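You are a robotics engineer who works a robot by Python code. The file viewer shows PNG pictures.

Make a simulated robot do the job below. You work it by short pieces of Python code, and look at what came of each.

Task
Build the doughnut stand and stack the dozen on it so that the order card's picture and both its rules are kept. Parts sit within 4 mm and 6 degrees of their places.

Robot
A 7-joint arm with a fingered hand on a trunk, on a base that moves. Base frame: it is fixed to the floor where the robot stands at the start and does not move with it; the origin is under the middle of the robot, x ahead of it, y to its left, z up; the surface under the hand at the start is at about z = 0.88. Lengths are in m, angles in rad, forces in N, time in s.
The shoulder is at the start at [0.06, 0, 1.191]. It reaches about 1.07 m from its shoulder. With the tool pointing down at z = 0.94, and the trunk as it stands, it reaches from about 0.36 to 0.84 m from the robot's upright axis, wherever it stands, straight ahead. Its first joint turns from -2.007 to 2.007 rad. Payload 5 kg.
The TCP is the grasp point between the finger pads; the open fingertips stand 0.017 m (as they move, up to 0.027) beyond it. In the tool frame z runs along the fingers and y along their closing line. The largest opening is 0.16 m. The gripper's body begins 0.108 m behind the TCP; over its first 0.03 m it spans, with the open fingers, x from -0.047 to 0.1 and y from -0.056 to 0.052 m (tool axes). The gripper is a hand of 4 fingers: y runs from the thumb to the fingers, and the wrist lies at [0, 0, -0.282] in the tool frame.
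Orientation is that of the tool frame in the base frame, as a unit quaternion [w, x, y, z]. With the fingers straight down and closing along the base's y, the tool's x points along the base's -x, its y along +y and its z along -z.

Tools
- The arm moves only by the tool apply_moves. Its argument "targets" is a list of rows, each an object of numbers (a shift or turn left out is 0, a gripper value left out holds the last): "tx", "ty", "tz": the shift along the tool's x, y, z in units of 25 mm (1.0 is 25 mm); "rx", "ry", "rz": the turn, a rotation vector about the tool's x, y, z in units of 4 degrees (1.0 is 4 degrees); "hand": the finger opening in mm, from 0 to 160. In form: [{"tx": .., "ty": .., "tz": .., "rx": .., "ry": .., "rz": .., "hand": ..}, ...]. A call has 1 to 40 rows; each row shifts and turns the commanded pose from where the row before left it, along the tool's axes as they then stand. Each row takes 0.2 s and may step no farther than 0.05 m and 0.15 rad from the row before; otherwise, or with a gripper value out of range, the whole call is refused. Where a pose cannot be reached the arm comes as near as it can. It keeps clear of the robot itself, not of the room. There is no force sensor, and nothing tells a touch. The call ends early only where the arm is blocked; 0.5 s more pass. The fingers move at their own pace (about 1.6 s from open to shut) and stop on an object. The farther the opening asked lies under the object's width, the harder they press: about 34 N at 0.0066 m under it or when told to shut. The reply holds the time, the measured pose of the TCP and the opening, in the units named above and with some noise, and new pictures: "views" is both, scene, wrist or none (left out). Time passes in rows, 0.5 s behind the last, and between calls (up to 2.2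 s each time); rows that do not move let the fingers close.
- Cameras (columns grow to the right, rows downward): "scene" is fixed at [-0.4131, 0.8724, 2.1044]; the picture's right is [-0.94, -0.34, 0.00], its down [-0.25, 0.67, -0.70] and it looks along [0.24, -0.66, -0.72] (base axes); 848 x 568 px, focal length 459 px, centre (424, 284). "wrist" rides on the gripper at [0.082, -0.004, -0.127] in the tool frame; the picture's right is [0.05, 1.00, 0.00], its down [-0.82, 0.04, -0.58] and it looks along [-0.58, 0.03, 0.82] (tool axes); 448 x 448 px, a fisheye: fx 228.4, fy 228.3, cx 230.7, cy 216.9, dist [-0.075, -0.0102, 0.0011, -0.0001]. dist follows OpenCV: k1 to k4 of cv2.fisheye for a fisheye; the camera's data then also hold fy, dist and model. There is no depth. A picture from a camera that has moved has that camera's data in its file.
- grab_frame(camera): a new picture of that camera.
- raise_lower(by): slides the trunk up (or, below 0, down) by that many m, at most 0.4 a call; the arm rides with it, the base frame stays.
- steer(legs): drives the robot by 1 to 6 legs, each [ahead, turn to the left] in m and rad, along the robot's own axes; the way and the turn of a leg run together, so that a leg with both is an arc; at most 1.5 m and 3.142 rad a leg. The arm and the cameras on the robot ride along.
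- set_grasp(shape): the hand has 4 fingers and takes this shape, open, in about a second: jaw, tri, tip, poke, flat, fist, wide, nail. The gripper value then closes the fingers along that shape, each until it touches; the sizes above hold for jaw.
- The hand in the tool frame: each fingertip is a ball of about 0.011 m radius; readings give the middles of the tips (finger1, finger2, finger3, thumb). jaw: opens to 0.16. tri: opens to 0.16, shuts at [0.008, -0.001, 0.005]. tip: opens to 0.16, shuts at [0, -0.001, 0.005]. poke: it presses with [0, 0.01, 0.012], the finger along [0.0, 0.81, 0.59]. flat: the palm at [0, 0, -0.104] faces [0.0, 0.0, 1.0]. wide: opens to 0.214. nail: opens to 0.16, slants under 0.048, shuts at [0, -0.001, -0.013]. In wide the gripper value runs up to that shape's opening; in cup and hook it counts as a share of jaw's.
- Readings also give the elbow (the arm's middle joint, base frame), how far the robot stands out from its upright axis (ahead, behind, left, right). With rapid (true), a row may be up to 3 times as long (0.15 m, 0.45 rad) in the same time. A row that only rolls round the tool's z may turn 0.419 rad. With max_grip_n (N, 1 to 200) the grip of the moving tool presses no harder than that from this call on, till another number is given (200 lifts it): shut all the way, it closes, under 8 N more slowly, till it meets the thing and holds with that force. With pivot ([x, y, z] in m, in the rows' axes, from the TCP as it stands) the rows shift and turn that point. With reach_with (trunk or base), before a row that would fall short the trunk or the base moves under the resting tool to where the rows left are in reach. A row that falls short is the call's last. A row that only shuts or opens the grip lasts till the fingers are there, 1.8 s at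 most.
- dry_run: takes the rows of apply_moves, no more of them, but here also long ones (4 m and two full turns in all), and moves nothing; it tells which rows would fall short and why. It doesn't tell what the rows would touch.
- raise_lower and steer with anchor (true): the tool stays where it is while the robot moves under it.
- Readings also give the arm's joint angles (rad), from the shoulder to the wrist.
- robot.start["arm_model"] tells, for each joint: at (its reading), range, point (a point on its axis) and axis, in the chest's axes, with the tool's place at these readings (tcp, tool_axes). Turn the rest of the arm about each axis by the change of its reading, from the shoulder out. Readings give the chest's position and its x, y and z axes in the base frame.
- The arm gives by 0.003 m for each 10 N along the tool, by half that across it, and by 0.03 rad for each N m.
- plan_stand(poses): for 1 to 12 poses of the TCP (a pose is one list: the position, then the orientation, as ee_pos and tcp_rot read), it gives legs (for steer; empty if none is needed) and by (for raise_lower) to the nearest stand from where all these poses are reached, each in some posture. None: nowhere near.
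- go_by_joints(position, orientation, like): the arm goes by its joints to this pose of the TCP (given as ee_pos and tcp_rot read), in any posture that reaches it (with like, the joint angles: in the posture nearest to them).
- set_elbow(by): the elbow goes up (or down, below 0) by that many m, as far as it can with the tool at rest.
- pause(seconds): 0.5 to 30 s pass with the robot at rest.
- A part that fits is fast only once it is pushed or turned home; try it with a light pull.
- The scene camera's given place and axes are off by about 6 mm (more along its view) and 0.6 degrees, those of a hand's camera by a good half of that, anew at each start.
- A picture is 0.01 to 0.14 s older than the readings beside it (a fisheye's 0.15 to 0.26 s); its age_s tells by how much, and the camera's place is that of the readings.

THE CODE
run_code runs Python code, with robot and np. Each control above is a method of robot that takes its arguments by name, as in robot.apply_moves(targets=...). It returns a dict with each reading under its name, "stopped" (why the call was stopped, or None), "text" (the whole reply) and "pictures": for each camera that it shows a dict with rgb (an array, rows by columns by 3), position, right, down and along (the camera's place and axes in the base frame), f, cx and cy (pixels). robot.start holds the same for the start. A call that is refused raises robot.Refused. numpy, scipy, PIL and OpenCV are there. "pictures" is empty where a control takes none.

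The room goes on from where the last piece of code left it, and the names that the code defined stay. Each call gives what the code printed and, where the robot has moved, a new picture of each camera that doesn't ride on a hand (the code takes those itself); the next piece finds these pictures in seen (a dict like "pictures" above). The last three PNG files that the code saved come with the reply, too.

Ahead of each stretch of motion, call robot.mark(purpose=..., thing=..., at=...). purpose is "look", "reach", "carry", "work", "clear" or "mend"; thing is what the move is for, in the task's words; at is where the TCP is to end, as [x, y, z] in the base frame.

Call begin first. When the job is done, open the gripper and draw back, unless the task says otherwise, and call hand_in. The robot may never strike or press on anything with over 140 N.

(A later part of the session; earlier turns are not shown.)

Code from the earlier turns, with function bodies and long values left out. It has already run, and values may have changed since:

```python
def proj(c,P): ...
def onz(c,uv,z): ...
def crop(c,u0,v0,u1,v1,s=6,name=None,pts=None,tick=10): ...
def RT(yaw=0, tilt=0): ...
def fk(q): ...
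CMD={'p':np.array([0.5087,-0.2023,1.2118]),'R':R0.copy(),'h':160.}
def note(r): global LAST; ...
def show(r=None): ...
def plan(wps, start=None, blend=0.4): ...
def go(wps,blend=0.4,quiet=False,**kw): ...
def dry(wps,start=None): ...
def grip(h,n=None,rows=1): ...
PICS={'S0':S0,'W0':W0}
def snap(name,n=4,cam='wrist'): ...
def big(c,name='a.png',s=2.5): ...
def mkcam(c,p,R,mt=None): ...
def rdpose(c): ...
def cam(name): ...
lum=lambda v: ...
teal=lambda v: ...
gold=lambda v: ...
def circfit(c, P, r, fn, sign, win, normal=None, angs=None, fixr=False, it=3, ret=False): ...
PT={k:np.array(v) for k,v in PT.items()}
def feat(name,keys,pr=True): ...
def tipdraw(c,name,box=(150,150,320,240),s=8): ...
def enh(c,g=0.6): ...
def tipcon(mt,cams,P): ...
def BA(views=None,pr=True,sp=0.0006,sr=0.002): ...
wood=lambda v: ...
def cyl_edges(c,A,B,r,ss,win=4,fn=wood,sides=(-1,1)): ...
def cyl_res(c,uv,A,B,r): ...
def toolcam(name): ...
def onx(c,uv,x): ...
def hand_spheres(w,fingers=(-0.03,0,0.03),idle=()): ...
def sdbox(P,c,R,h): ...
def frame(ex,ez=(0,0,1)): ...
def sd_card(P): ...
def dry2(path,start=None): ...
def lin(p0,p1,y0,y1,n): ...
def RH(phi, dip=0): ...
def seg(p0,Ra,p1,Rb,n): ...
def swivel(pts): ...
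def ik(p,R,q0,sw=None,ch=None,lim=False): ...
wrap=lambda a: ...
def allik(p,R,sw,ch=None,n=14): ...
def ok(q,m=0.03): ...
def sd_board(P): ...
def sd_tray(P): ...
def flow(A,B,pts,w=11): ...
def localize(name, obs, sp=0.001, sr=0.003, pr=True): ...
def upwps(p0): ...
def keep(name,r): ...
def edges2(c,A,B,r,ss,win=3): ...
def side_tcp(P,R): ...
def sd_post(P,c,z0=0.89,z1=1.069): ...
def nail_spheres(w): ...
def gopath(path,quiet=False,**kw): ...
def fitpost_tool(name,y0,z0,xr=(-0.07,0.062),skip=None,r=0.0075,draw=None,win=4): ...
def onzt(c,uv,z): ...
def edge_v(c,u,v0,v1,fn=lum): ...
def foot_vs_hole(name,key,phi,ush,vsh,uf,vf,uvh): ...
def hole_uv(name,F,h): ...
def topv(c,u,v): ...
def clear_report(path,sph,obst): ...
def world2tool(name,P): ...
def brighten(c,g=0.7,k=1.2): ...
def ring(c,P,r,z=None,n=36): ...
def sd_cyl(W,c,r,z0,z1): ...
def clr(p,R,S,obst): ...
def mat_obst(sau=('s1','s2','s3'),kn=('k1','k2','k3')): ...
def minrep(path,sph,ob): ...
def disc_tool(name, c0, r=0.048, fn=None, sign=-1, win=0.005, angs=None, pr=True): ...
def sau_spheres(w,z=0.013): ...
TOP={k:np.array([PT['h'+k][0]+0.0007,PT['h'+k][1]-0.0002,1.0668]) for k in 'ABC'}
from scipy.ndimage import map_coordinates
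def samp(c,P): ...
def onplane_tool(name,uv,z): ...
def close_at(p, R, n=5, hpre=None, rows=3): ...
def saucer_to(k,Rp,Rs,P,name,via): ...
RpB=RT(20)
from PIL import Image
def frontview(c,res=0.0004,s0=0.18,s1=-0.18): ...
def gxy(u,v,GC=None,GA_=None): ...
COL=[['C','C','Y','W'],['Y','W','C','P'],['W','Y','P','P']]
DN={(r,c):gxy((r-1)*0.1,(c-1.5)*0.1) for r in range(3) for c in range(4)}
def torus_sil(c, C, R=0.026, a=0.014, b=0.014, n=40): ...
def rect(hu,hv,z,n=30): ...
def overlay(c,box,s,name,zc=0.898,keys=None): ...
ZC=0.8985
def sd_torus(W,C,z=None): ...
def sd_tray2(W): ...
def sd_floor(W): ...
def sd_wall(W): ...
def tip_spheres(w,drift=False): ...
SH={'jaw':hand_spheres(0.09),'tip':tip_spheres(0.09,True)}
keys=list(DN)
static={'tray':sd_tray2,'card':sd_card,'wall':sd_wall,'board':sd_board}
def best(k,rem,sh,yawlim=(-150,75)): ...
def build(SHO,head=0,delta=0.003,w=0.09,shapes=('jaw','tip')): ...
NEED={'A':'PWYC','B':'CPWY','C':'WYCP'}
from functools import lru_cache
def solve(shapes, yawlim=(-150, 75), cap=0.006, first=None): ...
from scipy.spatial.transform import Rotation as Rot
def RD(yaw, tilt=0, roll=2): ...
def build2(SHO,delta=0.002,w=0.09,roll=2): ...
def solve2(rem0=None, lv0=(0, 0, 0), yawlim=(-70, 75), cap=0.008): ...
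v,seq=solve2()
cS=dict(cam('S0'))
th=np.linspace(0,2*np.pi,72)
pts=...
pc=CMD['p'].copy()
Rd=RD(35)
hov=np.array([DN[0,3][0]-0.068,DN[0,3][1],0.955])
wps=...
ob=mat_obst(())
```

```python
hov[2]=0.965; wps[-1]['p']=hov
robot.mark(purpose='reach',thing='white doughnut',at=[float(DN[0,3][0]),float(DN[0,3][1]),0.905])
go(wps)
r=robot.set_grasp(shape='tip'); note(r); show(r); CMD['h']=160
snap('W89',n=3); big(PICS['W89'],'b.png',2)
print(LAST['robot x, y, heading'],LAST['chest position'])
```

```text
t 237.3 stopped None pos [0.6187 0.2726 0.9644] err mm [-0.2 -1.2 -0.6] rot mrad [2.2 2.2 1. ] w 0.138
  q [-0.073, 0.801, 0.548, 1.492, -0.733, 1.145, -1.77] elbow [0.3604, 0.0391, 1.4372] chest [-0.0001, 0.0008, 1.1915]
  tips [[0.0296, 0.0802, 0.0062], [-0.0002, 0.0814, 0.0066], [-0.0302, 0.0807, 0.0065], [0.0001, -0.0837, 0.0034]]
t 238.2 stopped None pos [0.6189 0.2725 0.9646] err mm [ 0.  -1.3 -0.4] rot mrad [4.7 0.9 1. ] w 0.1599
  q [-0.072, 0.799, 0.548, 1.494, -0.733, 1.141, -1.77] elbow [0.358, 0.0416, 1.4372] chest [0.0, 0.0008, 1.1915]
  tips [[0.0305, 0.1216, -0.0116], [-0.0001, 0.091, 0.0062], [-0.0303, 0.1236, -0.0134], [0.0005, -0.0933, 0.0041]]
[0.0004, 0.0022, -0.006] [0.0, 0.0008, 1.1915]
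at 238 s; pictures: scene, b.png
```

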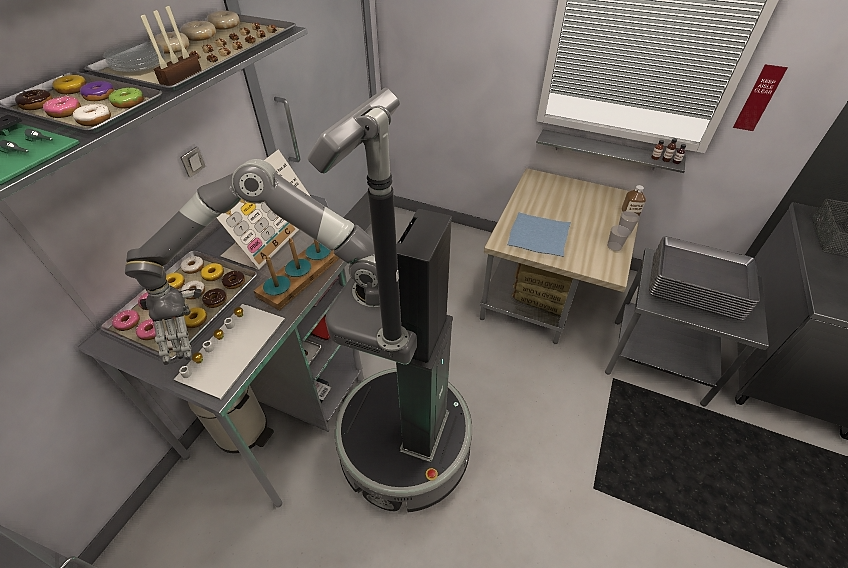

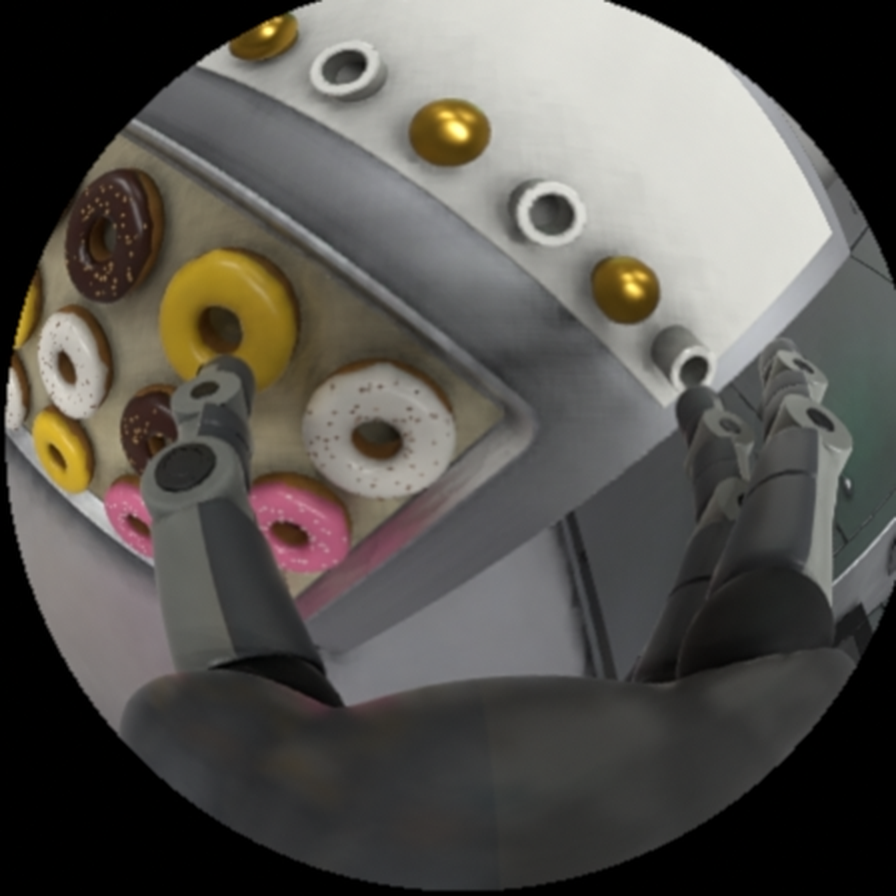

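```python
before=dict(LAST)
r=robot.steer(legs=[[0.068,0.0]]); note(r); show(r)
print(r['stopped'],r['robot x, y, heading'],r['chest position'],r['chest axes'])
print(before['chest position'],before['chest axes'],before['ee_pos'],before['tcp_rot'],r['ee_pos'],r['tcp_rot'])
print(r['text'])
```

```text
t 239.6 stopped None pos [0.6879 0.2746 0.9663] err mm [69.   0.8  1.3] rot mrad [4.7 0.9 1. ] w 0.1599
  q [-0.073, 0.799, 0.548, 1.492, -0.733, 1.143, -1.77] elbow [0.4283, 0.0414, 1.4391] chest [0.0668, 0.0009, 1.1919]
  tips [[0.03, 0.1237, -0.0153], [-0.0007, 0.09, 0.0066], [-0.0298, 0.1235, -0.0138], [0.0005, -0.0933, 0.0041]]
None [0.0646, -0.0025, -0.001] [0.0668, 0.0009, 1.1919] [[1.0, -0.0004, 0.0002], [0.0004, 1.0, -0.0001], [-0.0002, 0.0001, 1.0]]
[0.0, 0.0008, 1.1915] [[1.0, 0.0, -0.0001], [0.0, 1.0, -0.0001], [0.0001, 0.0001, 1.0]] [0.6189, 0.2725, 0.9646] [-0.005, -0.301, 0.953, 0.019] [0.6879, 0.2746, 0.9663] [-0.005, -0.301, 0.953, 0.019]
time_s: 239.6
ee_pos: [0.6879, 0.2746, 0.9663]
tcp_rot: [-0.005, -0.301, 0.953, 0.019]
grip_width: 0.1599
shape: tip
fingertips: [[0.03, 0.1237, -0.0153], [-0.0007, 0.09, 0.0066], [-0.0298, 0.1235, -0.0138], [0.0005, -0.0933, 0.0041]]
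joint angles: [-0.073, 0.799, 0.548, 1.492, -0.733, 1.143, -1.77]
elbow: [0.4283, 0.0414, 1.4391]
trunk travel left (down, up): [-0.801, 0.189]
robot x, y, heading: [0.0646, -0.0025, -0.001]
stands out: [0.691, 0.302, 0.411, 0.345]
chest position: [0.0668, 0.0009, 1.1919]
chest axes: [[1.0, -0.0004, 0.0002], [0.0004, 1.0, -0.0001], [-0.0002, 0.0001, 1.0]]
at 240 s; pictures: scene
```

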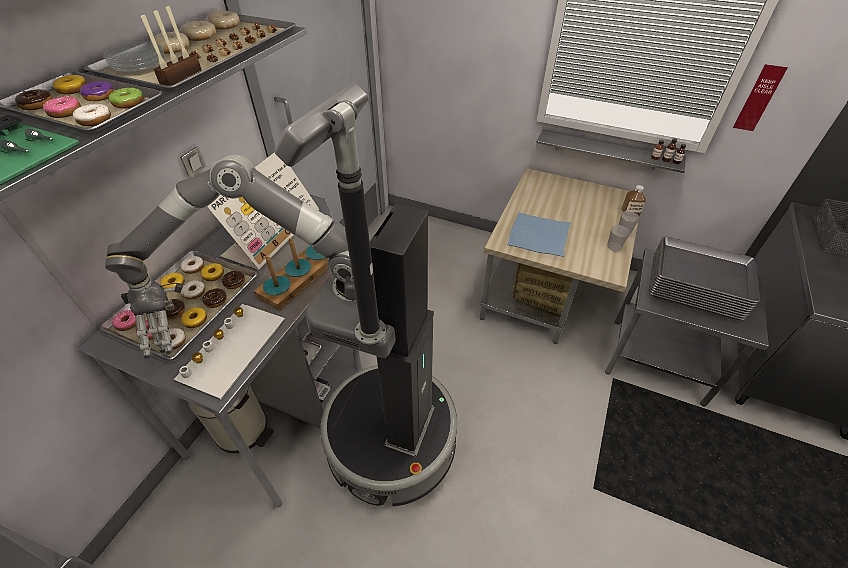

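```python
CMD['p']=CMD['p']+np.array([0.0678,0.0005,0.0])
snap('W90',n=6)
from scipy.optimize import least_squares
from scipy.ndimage import gaussian_filter1d
import cv2
def handmask(name,extra=0.002):
    ct=toolcam(name); rd=PICS[name]['read']; tips=np.array(rd['fingertips'])
    w=tips[1][1]-tips[3][1]-0.024
    S=hand_spheres(w,(0,),(-0.03,0.03)) if rd['shape']!='jaw' else hand_spheres(w)
    S=S[S[:,2]>-0.112]
    S=np.vstack([S,np.c_[tips,np.full(4,0.013)]])
    m=np.zeros((448,448),np.uint8); o=np.array(ct['position'])
    for s in S:
        uv=proj(ct,s[:3]); rad=228*np.arcsin(min(1,(s[3]+extra)/np.linalg.norm(s[:3]-o)))*1.1
        cv2.circle(m,(int(round(uv[0])),int(round(uv[1]))),int(rad+1.5),1,-1)
    m[332:,:]=1
    yy,xx=np.mgrid[:448,:448]; m[np.hypot(xx-230.7,yy-216.9)>220]=1
    return m
def sil_pts(c,C,sz,n=72,ax=None):
    R_,a,b=sz; o=np.array(c['position'])
    t=np.linspace(0,2*np.pi,n,endpoint=False)
    if ax is None: e1,e2,e3=np.eye(3)
    else:
        e3=ax/np.linalg.norm(ax); e1=np.cross([0,1,0],e3); e1/=np.linalg.norm(e1); e2=np.cross(e3,e1)
    E=np.cos(t)[:,None]*e1+np.sin(t)[:,None]*e2
    D=C+R_*E-o; de=np.sum(D*E,1); dz=D@e3
    # b*cos(ph)*(de+a cos ph)+a*sin(ph)*(dz+b sin ph)=0 -> b de cos + a dz sin = -ab
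    A=b*de; B=a*dz; M=np.hypot(A,B); base=np.arctan2(B,A); off=np.arccos(np.clip(-a*b/M,-1,1))
    ph=np.stack([base+off,base-off],1); i=np.argmax(np.cos(ph),1); ph=ph[np.arange(n),i]
    P=C+R_*E+a*np.cos(ph)[:,None]*E+b*np.sin(ph)[:,None]*e3
    N=b*np.cos(ph)[:,None]*E+a*np.sin(ph)[:,None]*e3; N/=np.linalg.norm(N,axis=1)[:,None]
    return P,N
def sil_edges(c,C,sz,mask,win=3.0,ax=None):
    P,N=sil_pts(c,C,sz,ax=ax); uv=proj(c,P); nv=proj(c,P+0.001*N)-uv; nv/=np.linalg.norm(nv,axis=1)[:,None]
    ss=np.arange(-win-2,win+2.01,0.25); Q=uv[:,None,:]+ss[None,:,None]*nv[:,None,:]
    im=np.sqrt(c['rgb'].astype(float)/255.)
    V=np.stack([map_coordinates(im[...,k],[Q[...,1],Q[...,0]],order=1,mode='nearest') for k in range(3)],-1)
    G=gaussian_filter1d(V,2.5,axis=1,order=1,mode='nearest'); Gm=G.mean(-1,keepdims=True)
    g=np.sqrt(Gm[...,0]**2+4*np.sum((G-Gm)**2,-1))*np.exp(-0.5*(ss/(1.3*win))**2)
    g[:,np.abs(ss)>win]=0; j=g.argmax(1); idx=np.arange(len(uv))
    e=Q[idx,j]; ok=(np.abs(ss[j])<win-0.1)&(g[idx,j]>0.003)
    if mask is not None:
        ok&=mask[np.clip(np.round(uv[:,1]).astype(int),0,447),np.clip(np.round(uv[:,0]).astype(int),0,447)]==0
    return e,nv,ok
SZ=[0.026,0.0135,0.014]
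def fit_torus(views,C0,sz=None,free=(0,1),freesz=False,wins=(4,2.5,2),draw=None):
    sz=np.array(SZ if sz is None else sz,float); C=np.array(C0,float); free=list(free)
    for win in wins:
        ED=[sil_edges(c,C,sz,m,win) for c,m in views]
        def unpack(x):
            C2=C.copy(); C2[free]=x[:len(free)]
            return C2,(x[len(free):] if freesz else sz)
        def f(x):
            C2,s2=unpack(x); out=[]
            for (c,m),(e,nv,ok) in zip(views,ED):
                out.append(np.sum((proj(c,sil_pts(c,C2,s2)[0])-e)*nv,1)[ok])
            if freesz: out.append((np.array(s2[1:])-SZ[1:])/0.002)
            return np.concatenate(out)
        o=least_squares(f,np.r_[C[free],sz if freesz else []],loss='cauchy',f_scale=0.5,x_scale=0.001)
        C,sz=unpack(o.x); C=C.copy()
    if draw:
        c=views[-1][0]; uv=proj(c,sil_pts(c,C,sz)[0]); lo=uv.min(0)-15; hi=uv.max(0)+15
        crop(brighten(c),int(max(lo[0],0)),int(max(lo[1],0)),int(min(hi[0],447)),int(min(hi[1],447)),s=6,name=draw,pts=list(uv[ED[-1][2]]))
    return C,np.array(sz),float(np.median(np.abs(o.fun))),len(o.fun)
V=[(cam('W89'),handmask('W89')),(cam('W90'),handmask('W90'))]
for k in [(0,3),(0,2),(1,3)]:
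    print(k,DN[k],fit_torus(V,[*DN[k],ZC],free=(0,1,2),freesz=True,draw='a.png' if k==(0,3) else None))
    for v in V: print('    ',fit_torus([v],[*DN[k],ZC]))
big(PICS['W90'],'b.png',2)
```

```text
(0, 3) [0.6869 0.2738] (array([0.6806, 0.2699, 0.9135]), array([0.0358, 0.0008, 0.0073]), 0.21789127252541274, 100)
     (array([0.6929, 0.2745, 0.8985]), array([0.026 , 0.0135, 0.014 ]), 0.3397173481232478, 71)
     (array([0.6847, 0.274 , 0.8985]), array([0.026 , 0.0135, 0.014 ]), 0.6718414349162559, 32)
(0, 2) [0.6795 0.1741] (array([0.6875, 0.1747, 0.8926]), array([0.0279, 0.0132, 0.0161]), 0.17778023571580687, 128)
     (array([0.6839, 0.1748, 0.8985]), array([0.026 , 0.0135, 0.014 ]), 0.2599029714843728, 54)
     (array([0.686 , 0.1763, 0.8985]), array([0.026 , 0.0135, 0.014 ]), 0.5418604284223816, 72)
(1, 3) [0.7866 0.2664] (array([0.7986, 0.2703, 0.89  ]), array([0.0282, 0.013 , 0.0179]), 0.25076055852181656, 112)
     (array([0.7866, 0.2675, 0.8985]), array([0.026 , 0.0135, 0.014 ]), 0.3102836183419241, 38)
     (array([0.7902, 0.2688, 0.8985]), array([0.026 , 0.0135, 0.014 ]), 0.9453276708932585, 65)
at 240 s; pictures: a.png, b.png
```

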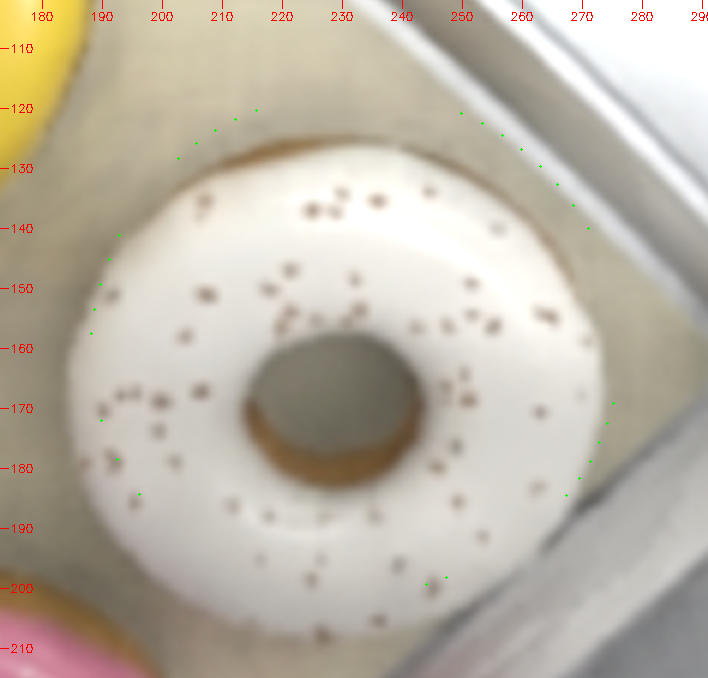

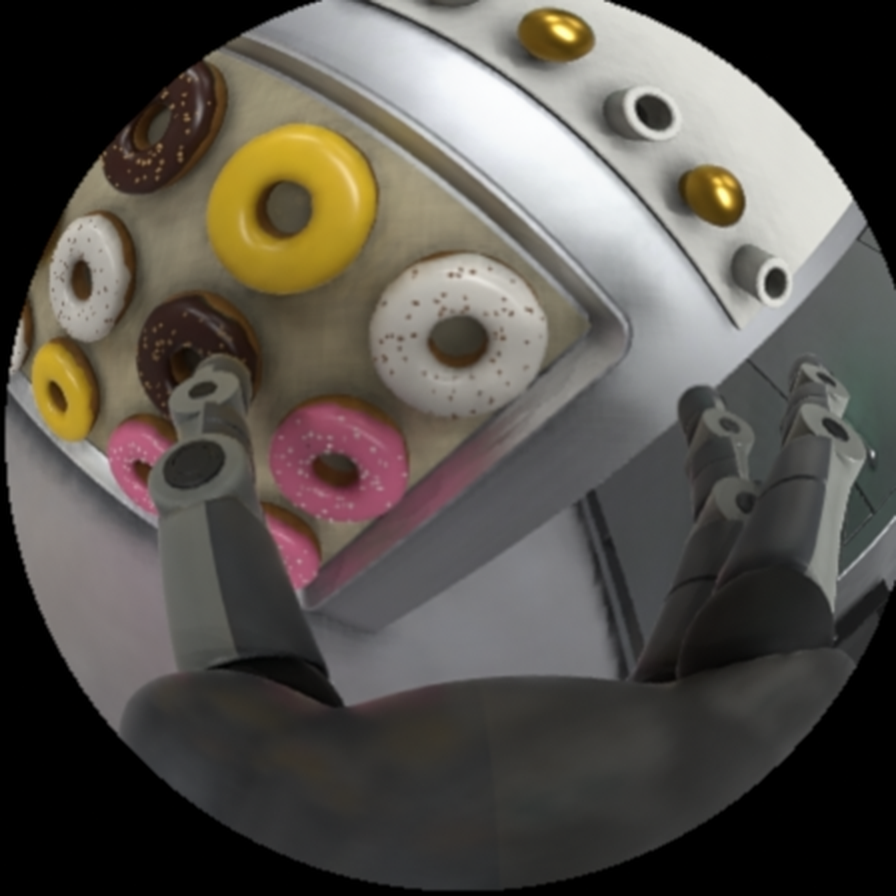

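```python
def edge_score(c,C,sz,mask):
    P,N=sil_pts(c,C,sz,n=48); uv=proj(c,P); nv=proj(c,P+0.001*N)-uv; nv/=np.linalg.norm(nv,axis=1)[:,None]
    im=c.setdefault('_sq',None)
    if im is None: im=c['_sq']=np.sqrt(c['rgb'].astype(float)/255.)
    def s(Q): return np.stack([map_coordinates(im[...,k],[Q[:,1],Q[:,0]],order=1,mode='nearest') for k in range(3)],-1)
    G=s(uv+1.5*nv)-s(uv-1.5*nv); Gm=G.mean(-1,keepdims=True); g=np.sqrt(Gm[:,0]**2+4*np.sum((G-Gm)**2,-1))
    ok=mask[np.clip(np.round(uv[:,1]).astype(int),0,447),np.clip(np.round(uv[:,0]).astype(int),0,447)]==0
    return np.sum(np.minimum(g[ok],0.15))/max(ok.sum(),15)
def coarse(c,m,C0,sz=None,rng=0.012,st=0.0015):
    sz=SZ if sz is None else sz; c=dict(c); best=(-1,None)
    for dx in np.arange(-rng,rng+1e-6,st):
        for dy in np.arange(-rng,rng+1e-6,st):
            C=np.array(C0,float)+[dx,dy,0]; s=edge_score(c,C,sz,m)
            if s>best[0]: best=(s,C)
    return best[1]
for n in ('W89','W90'):
    c=cam(n)
    for k in ('k2','k3'):
        d=PT[k]-np.array(c['position'])
        print(n,k,np.round(PT[k],4),circfit(c,PT[k],0.0147,gold,-1,0.006,normal=d/np.linalg.norm(d))[:3])
for k in [(0,3),(0,2),(1,3),(1,1),(0,1)]:
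    for v in V:
        C=coarse(v[0],v[1],[*DN[k],ZC]); print(k,np.round(DN[k],4),fit_torus([v],C,wins=(2.5,2)))
    print('   both',fit_torus(V,C,free=(0,1,2),freesz=True,wins=(2.5,2,1.5),draw='a.png' if k==(0,3) else None))
```

```text
W89 k2 [0.5502 0.2128 0.9081] (array([0.5516, 0.212 , 0.908 ]), np.float64(0.01476538978014702), np.float64(0.00010939359754288773))
W89 k3 [0.5535 0.314  0.9081] (array([0.5552, 0.3136, 0.9078]), np.float64(0.01473274255254493), np.float64(0.00017626895561231697))
W90 k2 [0.5502 0.2128 0.9081] (array([0.5511, 0.2137, 0.9077]), np.float64(0.01485854044080238), np.float64(0.00018828191312503673))
W90 k3 [0.5535 0.314  0.9081] (array([0.5551, 0.3159, 0.9084]), np.float64(0.014662548269138903), np.float64(0.0002505931803573709))
(0, 3) [0.6869 0.2738] (array([0.6929, 0.2745, 0.8985]), array([0.026 , 0.0135, 0.014 ]), 0.4114780286115568, 71)
(0, 3) [0.6869 0.2738] (array([0.6948, 0.2762, 0.8985]), array([0.026 , 0.0135, 0.014 ]), 0.4601996671336116, 61)
   both (array([0.6951, 0.2775, 0.8969]), array([0.0279, 0.0135, 0.0092]), 0.4389196587852609, 142)
(0, 2) [0.6795 0.1741] (array([0.684 , 0.1747, 0.8985]), array([0.026 , 0.0135, 0.014 ]), 0.2721335056263771, 54)
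(0, 2) [0.6795 0.1741] (array([0.6866, 0.1761, 0.8985]), array([0.026 , 0.0135, 0.014 ]), 0.5173135061650865, 72)
   both (array([0.6867, 0.1753, 0.899 ]), array([0.027 , 0.0136, 0.0087]), 0.17495140098352283, 129)
(1, 3) [0.7866 0.2664] (array([0.7867, 0.2675, 0.8985]), array([0.026 , 0.0135, 0.014 ]), 0.2499844476260512, 38)
(1, 3) [0.7866 0.2664] (array([0.7951, 0.2699, 0.8985]), array([0.026 , 0.0135, 0.014 ]), 0.4120747210837369, 72)
   both (array([0.7946, 0.2699, 0.8997]), array([0.0268, 0.0136, 0.0112]), 0.2557373245151038, 110)
(1, 1) [0.7718 0.0669] (array([0.7749, 0.0667, 0.8985]), array([0.026 , 0.0135, 0.014 ]), 0.7134328546603024, 69)
(1, 1) [0.7718 0.0669] (array([0.7808, 0.0663, 0.8985]), array([0.026 , 0.0135, 0.014 ]), 0.483343805176957, 57)
   both (array([0.7842, 0.063 , 0.8957]), array([0.0281, 0.0135, 0.0095]), 0.2319335419931003, 131)
(0, 1) [0.6721 0.0743] (array([0.6764, 0.0781, 0.8985]), array([0.026 , 0.0135, 0.014 ]), 0.2564973272433826, 58)
(0, 1) [0.6721 0.0743] (array([0.6785, 0.0785, 0.8985]), array([0.026 , 0.0135, 0.014 ]), 0.18130387325608052, 37)
   both (array([0.6798, 0.0735, 0.8933]), array([0.0277, 0.0133, 0.0157]), 0.14938076937768224, 96)
at 240 s; pictures: a.png
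```

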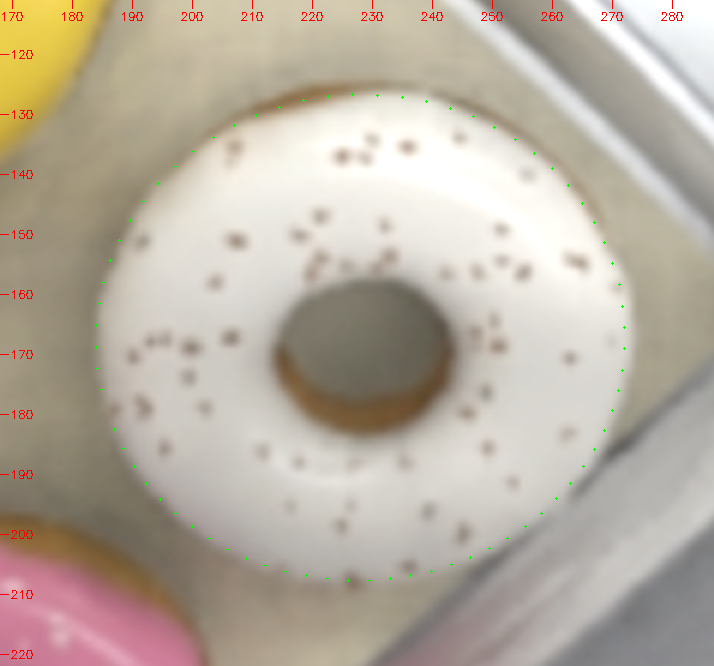

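```python
def occ_mask(name):
    m=handmask(name)
    if name in ('W73','W80','W86','W74','W75'):
        im=PICS[name]['rgb'].astype(float); t=(im[...,1]-im[...,0]>25)&(im[...,2]-im[...,0]>25); m|=cv2.dilate(t.astype(np.uint8),np.ones((7,7),np.uint8))
    if name in ('W58','W59','W60','W61'): m[:,215:262]=1; m[190:270,60:]=1 if name!='W58' else m[190:270,60:]
    if name=='W76': m[:,205:252]=1
    return m
cSm=np.zeros((448,448),np.uint8)
def views(names): return [((cam(n),occ_mask(n)) if n!='S' else (cS,cSm)) for n in names]
for k,names in [((0,2),['W73','W76','W89','W90','S']),((0,0),['W76','W75','W61','W80','S']),((1,0),['W73','W80','W61','W59','S']),((1,3),['W73','W61','W90','S']),((2,1),['W73','W80','W61','W90','S']),((0,3),['W89','W90','S'])]:
    VV=views(names)
    for dx,z in ((0.0,0.8985),(0.006,0.895)):
        C,sz,e,n=fit_torus(VV,[DN[k][0]+dx,DN[k][1]+dx/3,z],sz=[0.027,0.0135,0.0135],free=(0,1,2),freesz=True,wins=(3,2,2,1.5))
        print(k,np.round(DN[k],4),C,sz,round(e,2),n,'top',round(C[2]+sz[2],4),'bot',round(C[2]-sz[2],4))
```

```text
(0, 2) [0.6795 0.1741] [0.6861 0.1754 0.8951] [0.0369 0.0032 0.0107] 0.23 338 top 0.9057 bot 0.8844
(0, 2) [0.6795 0.1741] [0.6863 0.1754 0.8951] [0.0375 0.0027 0.0103] 0.24 338 top 0.9054 bot 0.8848
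(0, 0) [ 0.6647 -0.0254] [ 0.6718 -0.0263  0.894 ] [0.0263 0.0139 0.0174] 0.26 278 top 0.9113 bot 0.8766
(0, 0) [ 0.6647 -0.0254] [ 0.6718 -0.0264  0.894 ] [0.0262 0.0139 0.0175] 0.26 277 top 0.9114 bot 0.8765
(1, 0) [ 0.7644 -0.0328] [ 0.7705 -0.0346  0.8973] [0.0264 0.0132 0.0149] 0.24 298 top 0.9122 bot 0.8824
(1, 0) [ 0.7644 -0.0328] [ 0.7706 -0.0346  0.8973] [0.0264 0.0132 0.015 ] 0.24 298 top 0.9122 bot 0.8823
(1, 3) [0.7866 0.2664] [0.7938 0.2695 0.8957] [0.0335 0.007  0.0136] 0.26 236 top 0.9092 bot 0.8821
(1, 3) [0.7866 0.2664] [0.7939 0.2696 0.8957] [0.0335 0.007  0.0136] 0.25 236 top 0.9092 bot 0.8821
(2, 1) [0.8715 0.0595] [0.8789 0.0597 0.8953] [0.0303 0.0099 0.0138] 0.25 343 top 0.9091 bot 0.8816
(2, 1) [0.8715 0.0595] [0.8791 0.0597 0.8953] [0.031  0.009  0.0136] 0.24 343 top 0.9089 bot 0.8817
(0, 3) [0.6869 0.2738] [0.6934 0.2759 0.8946] [0.0398 0.0001 0.0083] 0.38 197 top 0.9029 bot 0.8863
(0, 3) [0.6869 0.2738] [0.6937 0.2755 0.8995] [0.0271 0.0135 0.0084] 0.29 198 top 0.9079 bot 0.8911
at 240 s; pictures: none, as the robot has not moved
```

```python
ZC=0.8957; SZ=[0.0268,0.0135,0.0138]
allv={(0,0):['W76','W75','W61','W80','S'],(0,1):['W89','W90','W80','S'],(0,2):['W73','W76','W89','W90','S'],(0,3):['W89','W90','S'],
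      (1,0):['W73','W80','W61','W59','S'],(1,1):['W73','W80','W89','W90','S'],(1,2):['W73','W80','W90','W58','S'],(1,3):['W73','W61','W90','S'],
      (2,0):['W73','W80','S'],(2,1):['W73','W80','W61','W90','S'],(2,2):['W73','W80','W61','W58','S'],(2,3):['W73','W80','W61','W58','S']}
DN0=dict(DN)
for k,names in allv.items():
    C,sz,e,n=fit_torus(views(names),[DN0[k][0]+0.007,DN0[k][1]+0.001,ZC],wins=(3,2,2,1.5)); DN[k]=C[:2]; print(k,C,np.round((C[:2]-DN0[k])*1000,1),round(e,2),n)
def rimover(c,box,s,name,z,hu,hv):
    crop(brighten(c,0.9,1.0),*box,s=s,name=name,pts=[proj(c,np.array(p)) for p in rect(hu,hv,z,60)]+[proj(c,np.array(p)) for p in rect(hu-0.012,hv-0.012,0.883,30)])
GC=np.array([0.7825,0.1178])
rimover(cam('W90'),(100,10,330,320),4,'a.png',0.897,0.165,0.217)
rimover(cam('W76'),(120,220,330,350),5,'b.png',0.897,0.165,0.217)
rimover(cS,(95,240,265,365),6,'c.png',0.897,0.165,0.217)
```

```text
(0, 0) [ 0.669  -0.0264  0.8957] [ 4.4 -1.1] 0.29 266
(0, 1) [0.6781 0.0755 0.8957] [6.1 1.2] 0.49 220
(0, 2) [0.6863 0.175  0.8957] [6.9 0.9] 0.26 337
(0, 3) [0.6948 0.2765 0.8957] [7.9 2.7] 0.5 195
(1, 0) [ 0.7721 -0.0347  0.8957] [ 7.8 -1.9] 0.25 295
(1, 1) [0.7826 0.0655 0.8957] [10.8 -1.4] 0.49 313
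(1, 2) [0.7857 0.1671 0.8957] [6.5 0.5] 0.49 308
(1, 3) [0.7937 0.2684 0.8957] [7.1 2. ] 0.5 226
(2, 0) [ 0.871  -0.0426  0.8957] [ 6.9 -2.4] 0.44 161
(2, 1) [0.8787 0.0598 0.8957] [7.2 0.3] 0.25 337
(2, 2) [0.8858 0.1612 0.8957] [6.8 2. ] 0.26 340
(2, 3) [0.8991 0.2634 0.8957] [12.8  4.4] 0.3 308
at 240 s; pictures: a.png, b.png, c.png
```

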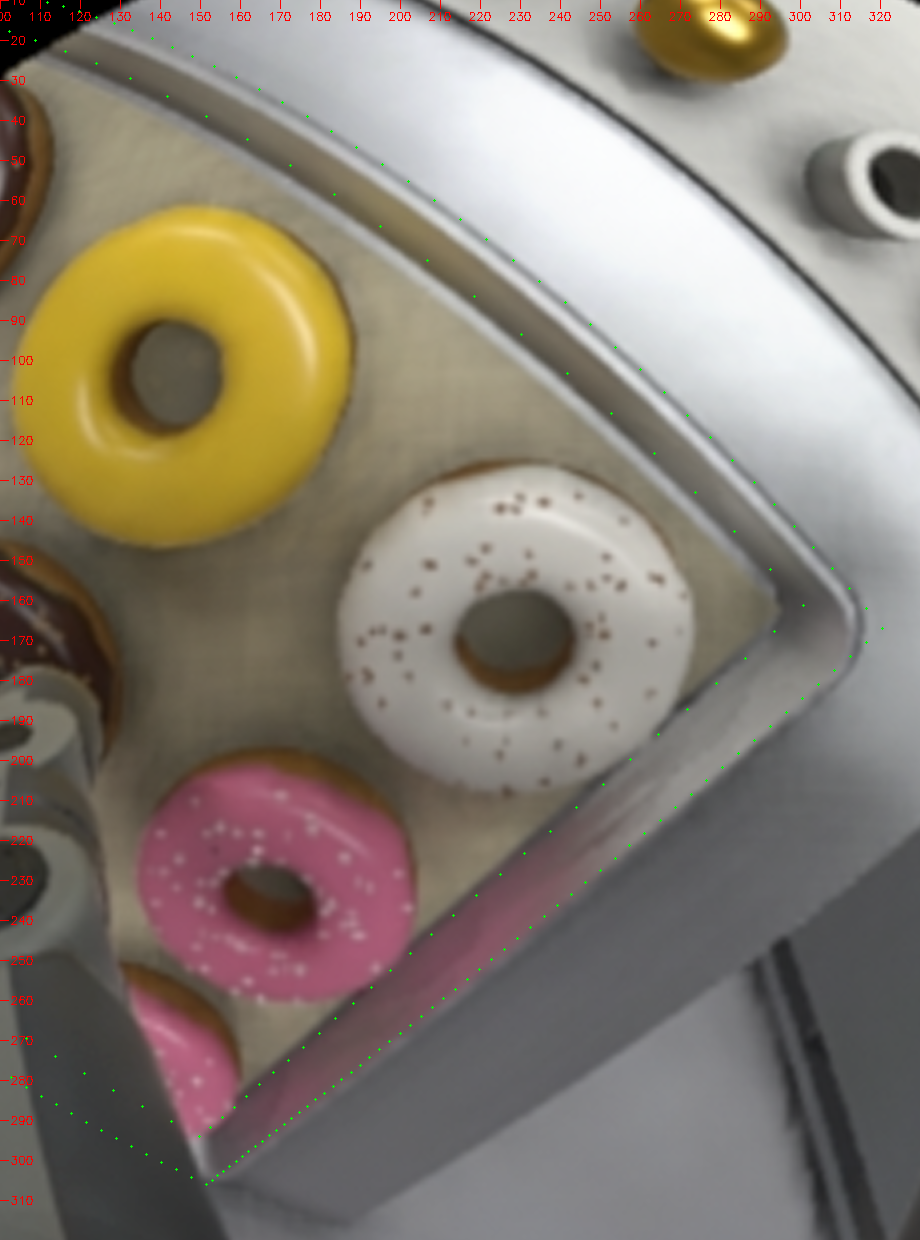

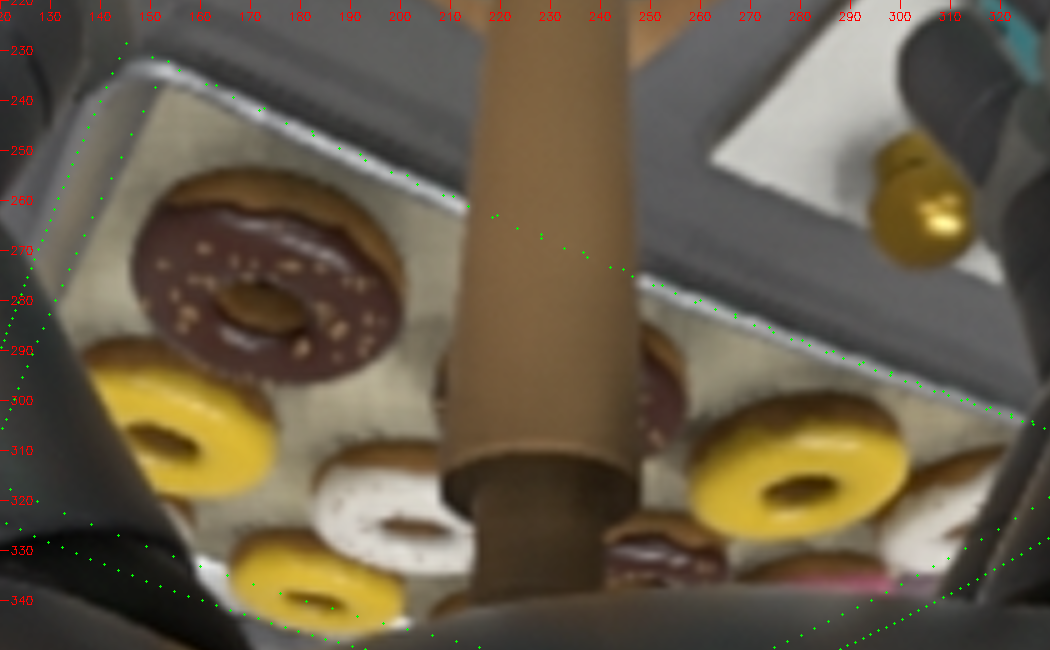

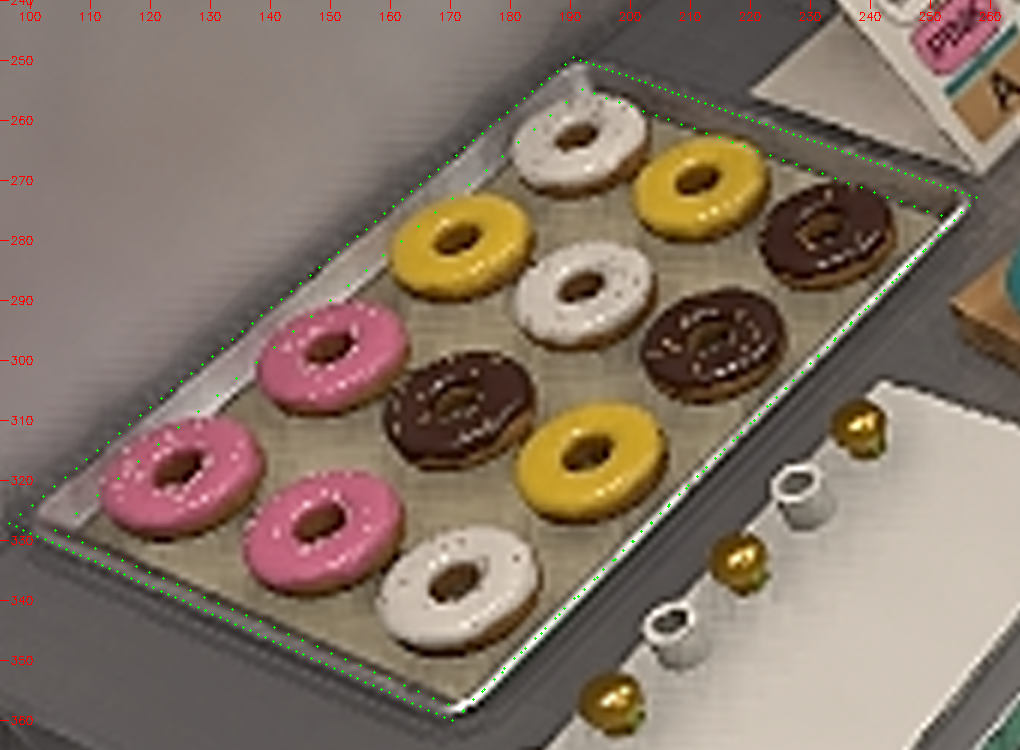

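```python
GC=np.array([0.781,0.1168]); GA=np.radians(-4.5)
def sd_torus(W,C,z=None):
    z=ZC if z is None else z
    q=np.linalg.norm(W[:,:2]-np.array(C)[:2],axis=1)-0.0266
    return np.hypot(q,W[:,2]-z)-0.0138
def sd_tray2(W):
    d=W[:,:2]-GC; u=d[:,0]*np.cos(GA)+d[:,1]*np.sin(GA); v=-d[:,0]*np.sin(GA)+d[:,1]*np.cos(GA)
    q=np.stack([np.abs(u)-0.163,np.abs(v)-0.216],1)
    s=np.linalg.norm(np.maximum(q,0),axis=1)+np.minimum(q.max(1),0)
    P=np.stack([s,W[:,2]],1)
    def seg(a,b):
        a=np.array(a);b=np.array(b);t=np.clip(((P-a)@(b-a))/((b-a)@(b-a)),0,1); return np.linalg.norm(P-a-t[:,None]*(b-a),axis=1)
    return np.minimum(seg((-0.013,0.8815),(-0.004,0.897))-0.001,seg((-0.003,0.897),(-0.001,0.897))-0.002)
def sd_floor(W): return W[:,2]-0.8825
def sd_wall(W):
    d=W[:,:2]-GC; return 0.172-(d[:,0]*np.cos(GA)+d[:,1]*np.sin(GA))
static.update(tray=sd_tray2,wall=sd_wall)
SHO=np.array([0.128,0.0])
CAND=build2(SHO,delta=0.003)
v,seq=solve2(); print(v)
for s in seq: print('   ',s)
REM=list(keys)
def dn_obst(skip=None):
    o=dict(static); o['floor']=sd_floor
    for j in REM:
        if j!=skip: o['d%d%d'%j]=(lambda W,j=j: sd_torus(W,DN[j]))
    return o
def find_dn(name,k,draw=None):
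    c=cam(name); m=handmask(name)
    C=coarse(c,m,[*DN[k],ZC],rng=0.006)
    C,sz,e,n=fit_torus([(c,m)],C,wins=(2.5,2,2),draw=draw)
    print('doughnut',k,C,'vs map mm',np.round((C[:2]-DN[k])*1000,1),'res',round(e,2),n)
    return C
C=find_dn('W90',(0,3),draw='a.png')
```

```text
-221.0516929934518
    ((0, 3), 'W', 'C', 0, 6.3, 40.0, 0.0)
    ((1, 3), 'P', 'A', 0, 12.1, 50.0, 0.0)
    ((1, 2), 'C', 'B', 0, 12.3, 35.0, 0.0)
    ((0, 2), 'Y', 'C', 1, 10.5, 35.0, 0.0)
    ((0, 1), 'C', 'C', 2, 11.2, 30.0, 0.0)
    ((2, 3), 'P', 'B', 1, -2.6, 40.0, 12.0)
    ((1, 1), 'W', 'B', 2, 18.0, 40.0, 0.0)
    ((2, 2), 'P', 'C', 3, 8.2, 30.0, 3.0)
    ((2, 1), 'Y', 'B', 3, 3.8, 25.0, 0.0)
    ((2, 0), 'W', 'A', 1, 0.0, 35.0, 0.0)
    ((1, 0), 'Y', 'A', 2, 10.8, -60.0, 0.0)
    ((0, 0), 'C', 'A', 3, 3.6, 40.0, 0.0)
doughnut (0, 3) [0.6945 0.2781 0.8957] vs map mm [-0.2  1.6] res 0.77 71
at 240 s; pictures: a.png
```

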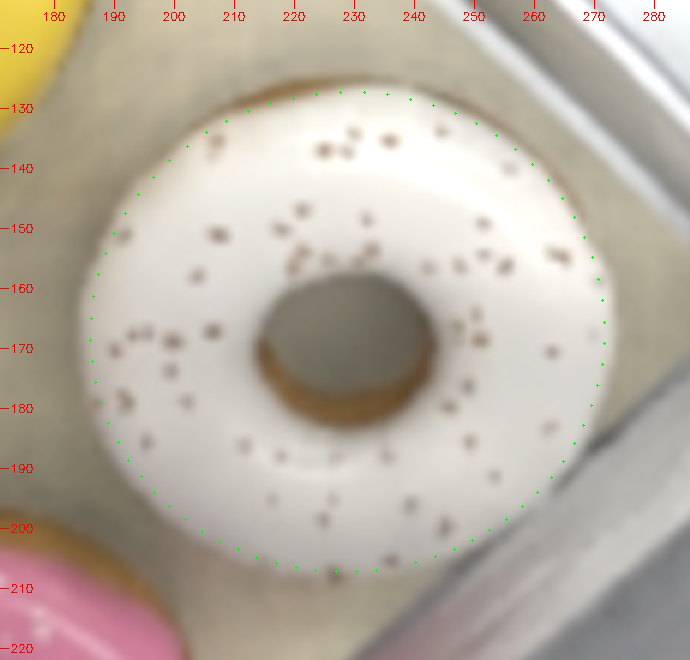

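```python
def fit_ring(c,m,C0,wins=(3,2.5,2),draw=None,R0=0.0275):
    C=np.array(C0,float); sz=np.array([R0,0.0135,0.0138])
    for win in wins:
        e,nv,ok=sil_edges(c,C,sz,m,win)
        def f(x):
            return np.r_[np.sum((proj(c,sil_pts(c,np.array([x[0],x[1],C[2]]),[x[2],sz[1],sz[2]])[0])-e)*nv,1)[ok],(x[2]-R0)/0.0005]
        o=least_squares(f,[C[0],C[1],sz[0]],loss='cauchy',f_scale=0.7,x_scale=0.001); C[:2]=o.x[:2]; sz[0]=o.x[2]
    if draw:
        uv=proj(c,sil_pts(c,C,sz)[0]); lo=uv.min(0)-25; hi=uv.max(0)+25
        crop(brighten(c,0.8,1.05),int(max(lo[0],0)),int(max(lo[1],0)),int(min(hi[0],447)),int(min(hi[1],447)),s=5,name=draw,pts=list(uv[ok]))
    return C,sz[0],float(np.median(np.abs(o.fun))),int(ok.sum())
def find_dn(name,k,draw=None,z=None):
    c=cam(name); m=handmask(name)
    C=coarse(c,m,[*DN[k],ZC if z is None else z],sz=[0.0275,0.0135,0.0138],rng=0.006)
    C,R_,e,n=fit_ring(c,m,C,draw=draw)
    print('doughnut',k,C,'vs map mm',np.round((C[:2]-DN[k])*1000,1),'R',round(R_,4),'res',round(e,2),n)
    return C
C=find_dn('W90',(0,3),draw='a.png'); print(onz(cam('W90'),(228.8,167.6),ZC))
rd=np.array(PICS['W90']['read']['ee_pos']); print(rd-CMD['p'])
Rd=RD(38)
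def grasp_tcp(C,R,delta=0.003): return np.array([C[0],C[1],ZC+delta])-0.005*R[:,2]
g=grasp_tcp(C-[0.0005,0.0005,0],Rd); print(g)
wps=[dict(p=g+[0,0,0.03],R=Rd,h=96,v=0.06,t=0.8),dict(p=g,R=Rd,h=92,v=0.06),dict(p=g,R=Rd,h=92,t=0.4)]
minrep(plan(wps),tip_spheres,dn_obst())
```

```text
doughnut (0, 3) [0.695  0.2782 0.8957] vs map mm [0.3 1.7] R 0.0278 res 0.26 72
[0.6936 0.2772 0.8957]
[0.0012 0.0003 0.0013]
[0.6946 0.2775 0.9037]
11 rows; {'floor': (3, 8), 'tray': (4, 8), 'd03': (6, 8), 'd02': (19, 8), 'cup3': (19, 8), 'd13': (21, 8), 'd12': (27, 8)}
at 240 s; pictures: a.png
```

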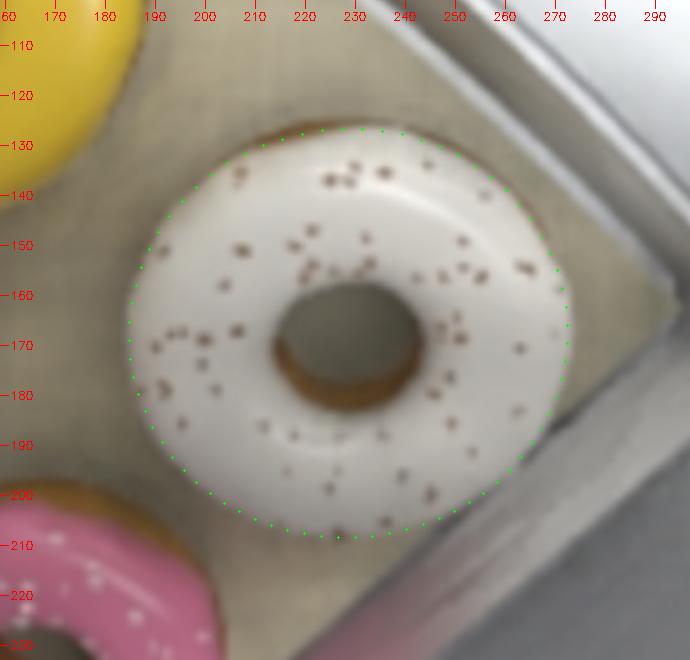

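```python
g=grasp_tcp(np.array([0.6932,0.2770]),Rd)
wps=[dict(p=g+[0,0,0.03],R=Rd,h=96,v=0.06,t=0.8),dict(p=g,R=Rd,h=92,v=0.06),dict(p=g,R=Rd,h=92,t=0.4)]
go(wps)
snap('W91',n=4); big(PICS['W91'],'b.png',2)
C=find_dn('W91',(0,3),draw='a.png')
def in_tool(name,C):
    rd=PICS[name]['read']; return world2tool(name,C)
print(world2tool('W91',C))
```

```text
t 241.9 stopped None pos [0.6947 0.2756 0.9036] err mm [ 1.4 -1.3 -0.1] rot mrad [ 3.8  4.2 -5.2] w 0.0924
  q [-0.094, 0.909, 0.522, 1.468, -0.759, 1.056, -1.766] elbow [0.4486, 0.0486, 1.4028] chest [0.067, 0.001, 1.1919]
  tips [[0.0298, 0.1249, -0.0159], [0.0002, 0.0561, 0.0055], [-0.0298, 0.1235, -0.0138], [0.0005, -0.0592, 0.0044]]
doughnut (0, 3) [0.6951 0.2773 0.8957] vs map mm [0.3 0.9] R 0.0276 res 0.26 62
[-0.0014  0.0008  0.0079]
at 242 s; pictures: scene, b.png, a.png
```

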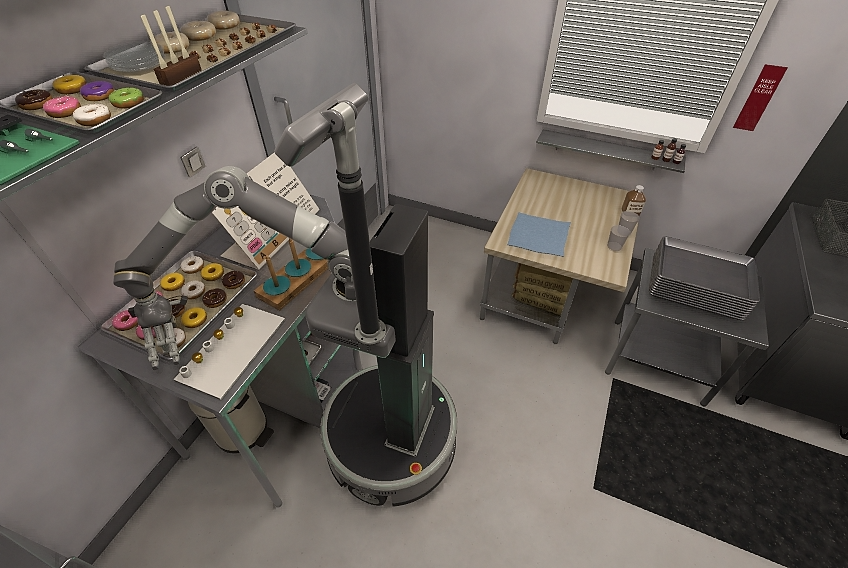

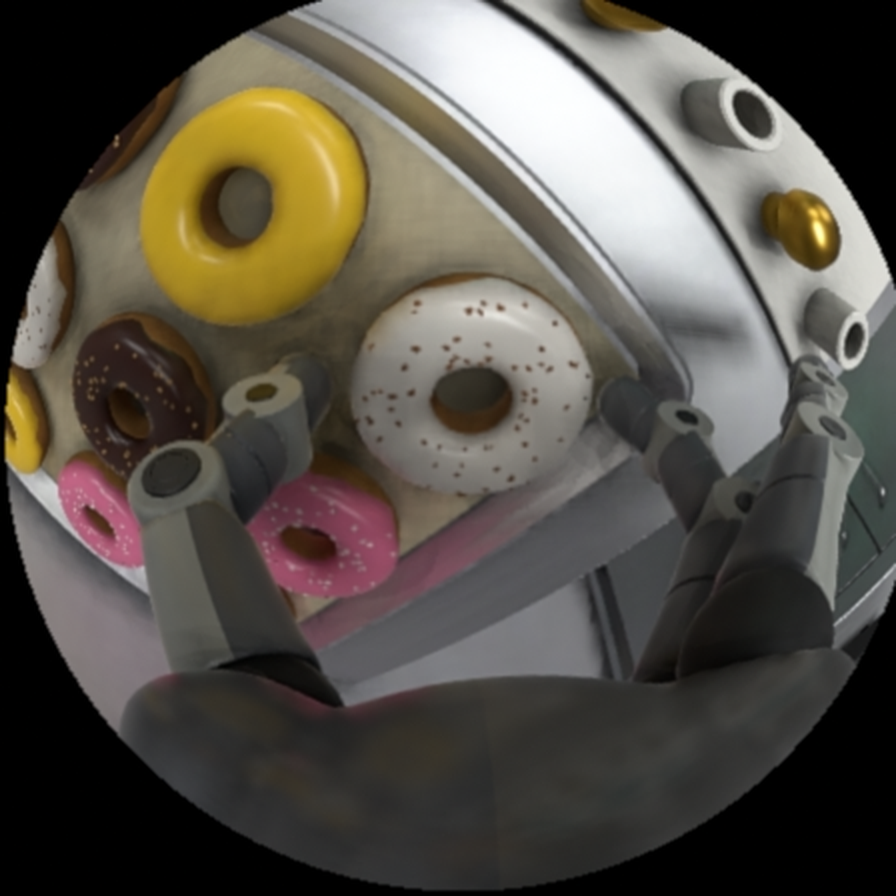

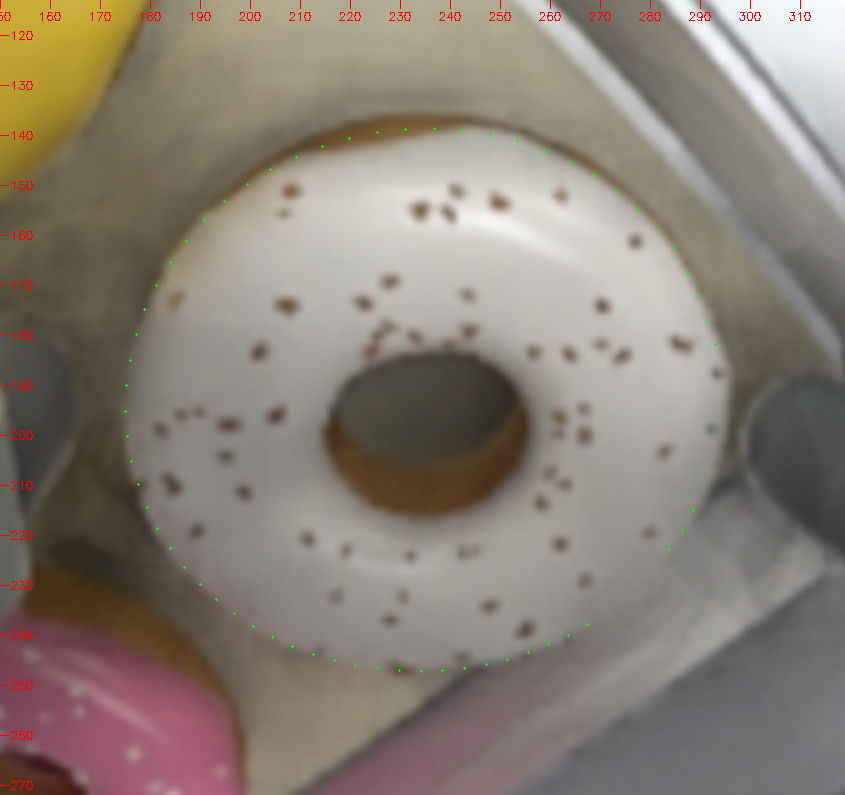

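```python
grip(0,5,rows=4)
snap('W92',n=2)
robot.mark(purpose='carry',thing='white doughnut to post C',at=[float(TOP['C'][0]),float(TOP['C'][1]),0.972])
pl=CMD['p']+[0,0,0.012]
go([dict(p=pl,R=Rd,h=0,v=0.03),dict(p=pl,R=Rd,h=0,t=0.4)])
snap('W93',n=3)
a_=PICS['W92']['rgb'][110:280,130:370]; b_=PICS['W93']['rgb'][110:280,130:370]
Image.fromarray(np.vstack([a_,b_]).astype(np.uint8)).resize((240*4,340*4),Image.BICUBIC).save('a.png')
print(flow(PICS['W92'],PICS['W93'],np.array([[235,155],[210,175],[270,175],[232,224],[255,238],[190,210],[278,185]])))
```

```text
t 244.1 stopped None pos [0.6947 0.2756 0.9038] err mm [ 1.4 -1.3  0.1] rot mrad [ 3.8  4.2 -5.2] w 0.0736
  q [-0.094, 0.909, 0.522, 1.468, -0.759, 1.056, -1.766] elbow [0.4486, 0.0486, 1.4028] chest [0.067, 0.001, 1.1919]
  tips [[0.0289, 0.1025, 0.0013], [0.0004, 0.045, 0.0056], [-0.0298, 0.1023, 0.0008], [0.0001, -0.0502, 0.0035]]
t 245.4 stopped None pos [0.6926 0.2764 0.9174] err mm [-0.7 -0.5  1.7] rot mrad [2.7 1.5 3. ] w 0.0736
  q [-0.093, 0.89, 0.529, 1.47, -0.757, 1.077, -1.784] elbow [0.4473, 0.048, 1.407] chest [0.067, 0.0009, 1.1919]
  tips [[0.0297, 0.1015, 0.0026], [0.0004, 0.045, 0.0056], [-0.0298, 0.1015, 0.0025], [0.0001, -0.0502, 0.0035]]
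[[ 0.0407 -0.0677]
 [ 0.2841 -0.1215]
 [-0.0218 -0.1057]
 [ 0.1275 -0.0572]
 [-0.0176  0.2726]
 [-0.0309 -0.0786]
 [ 0.2917 -0.149 ]]
at 245 s; pictures: scene, a.png
```

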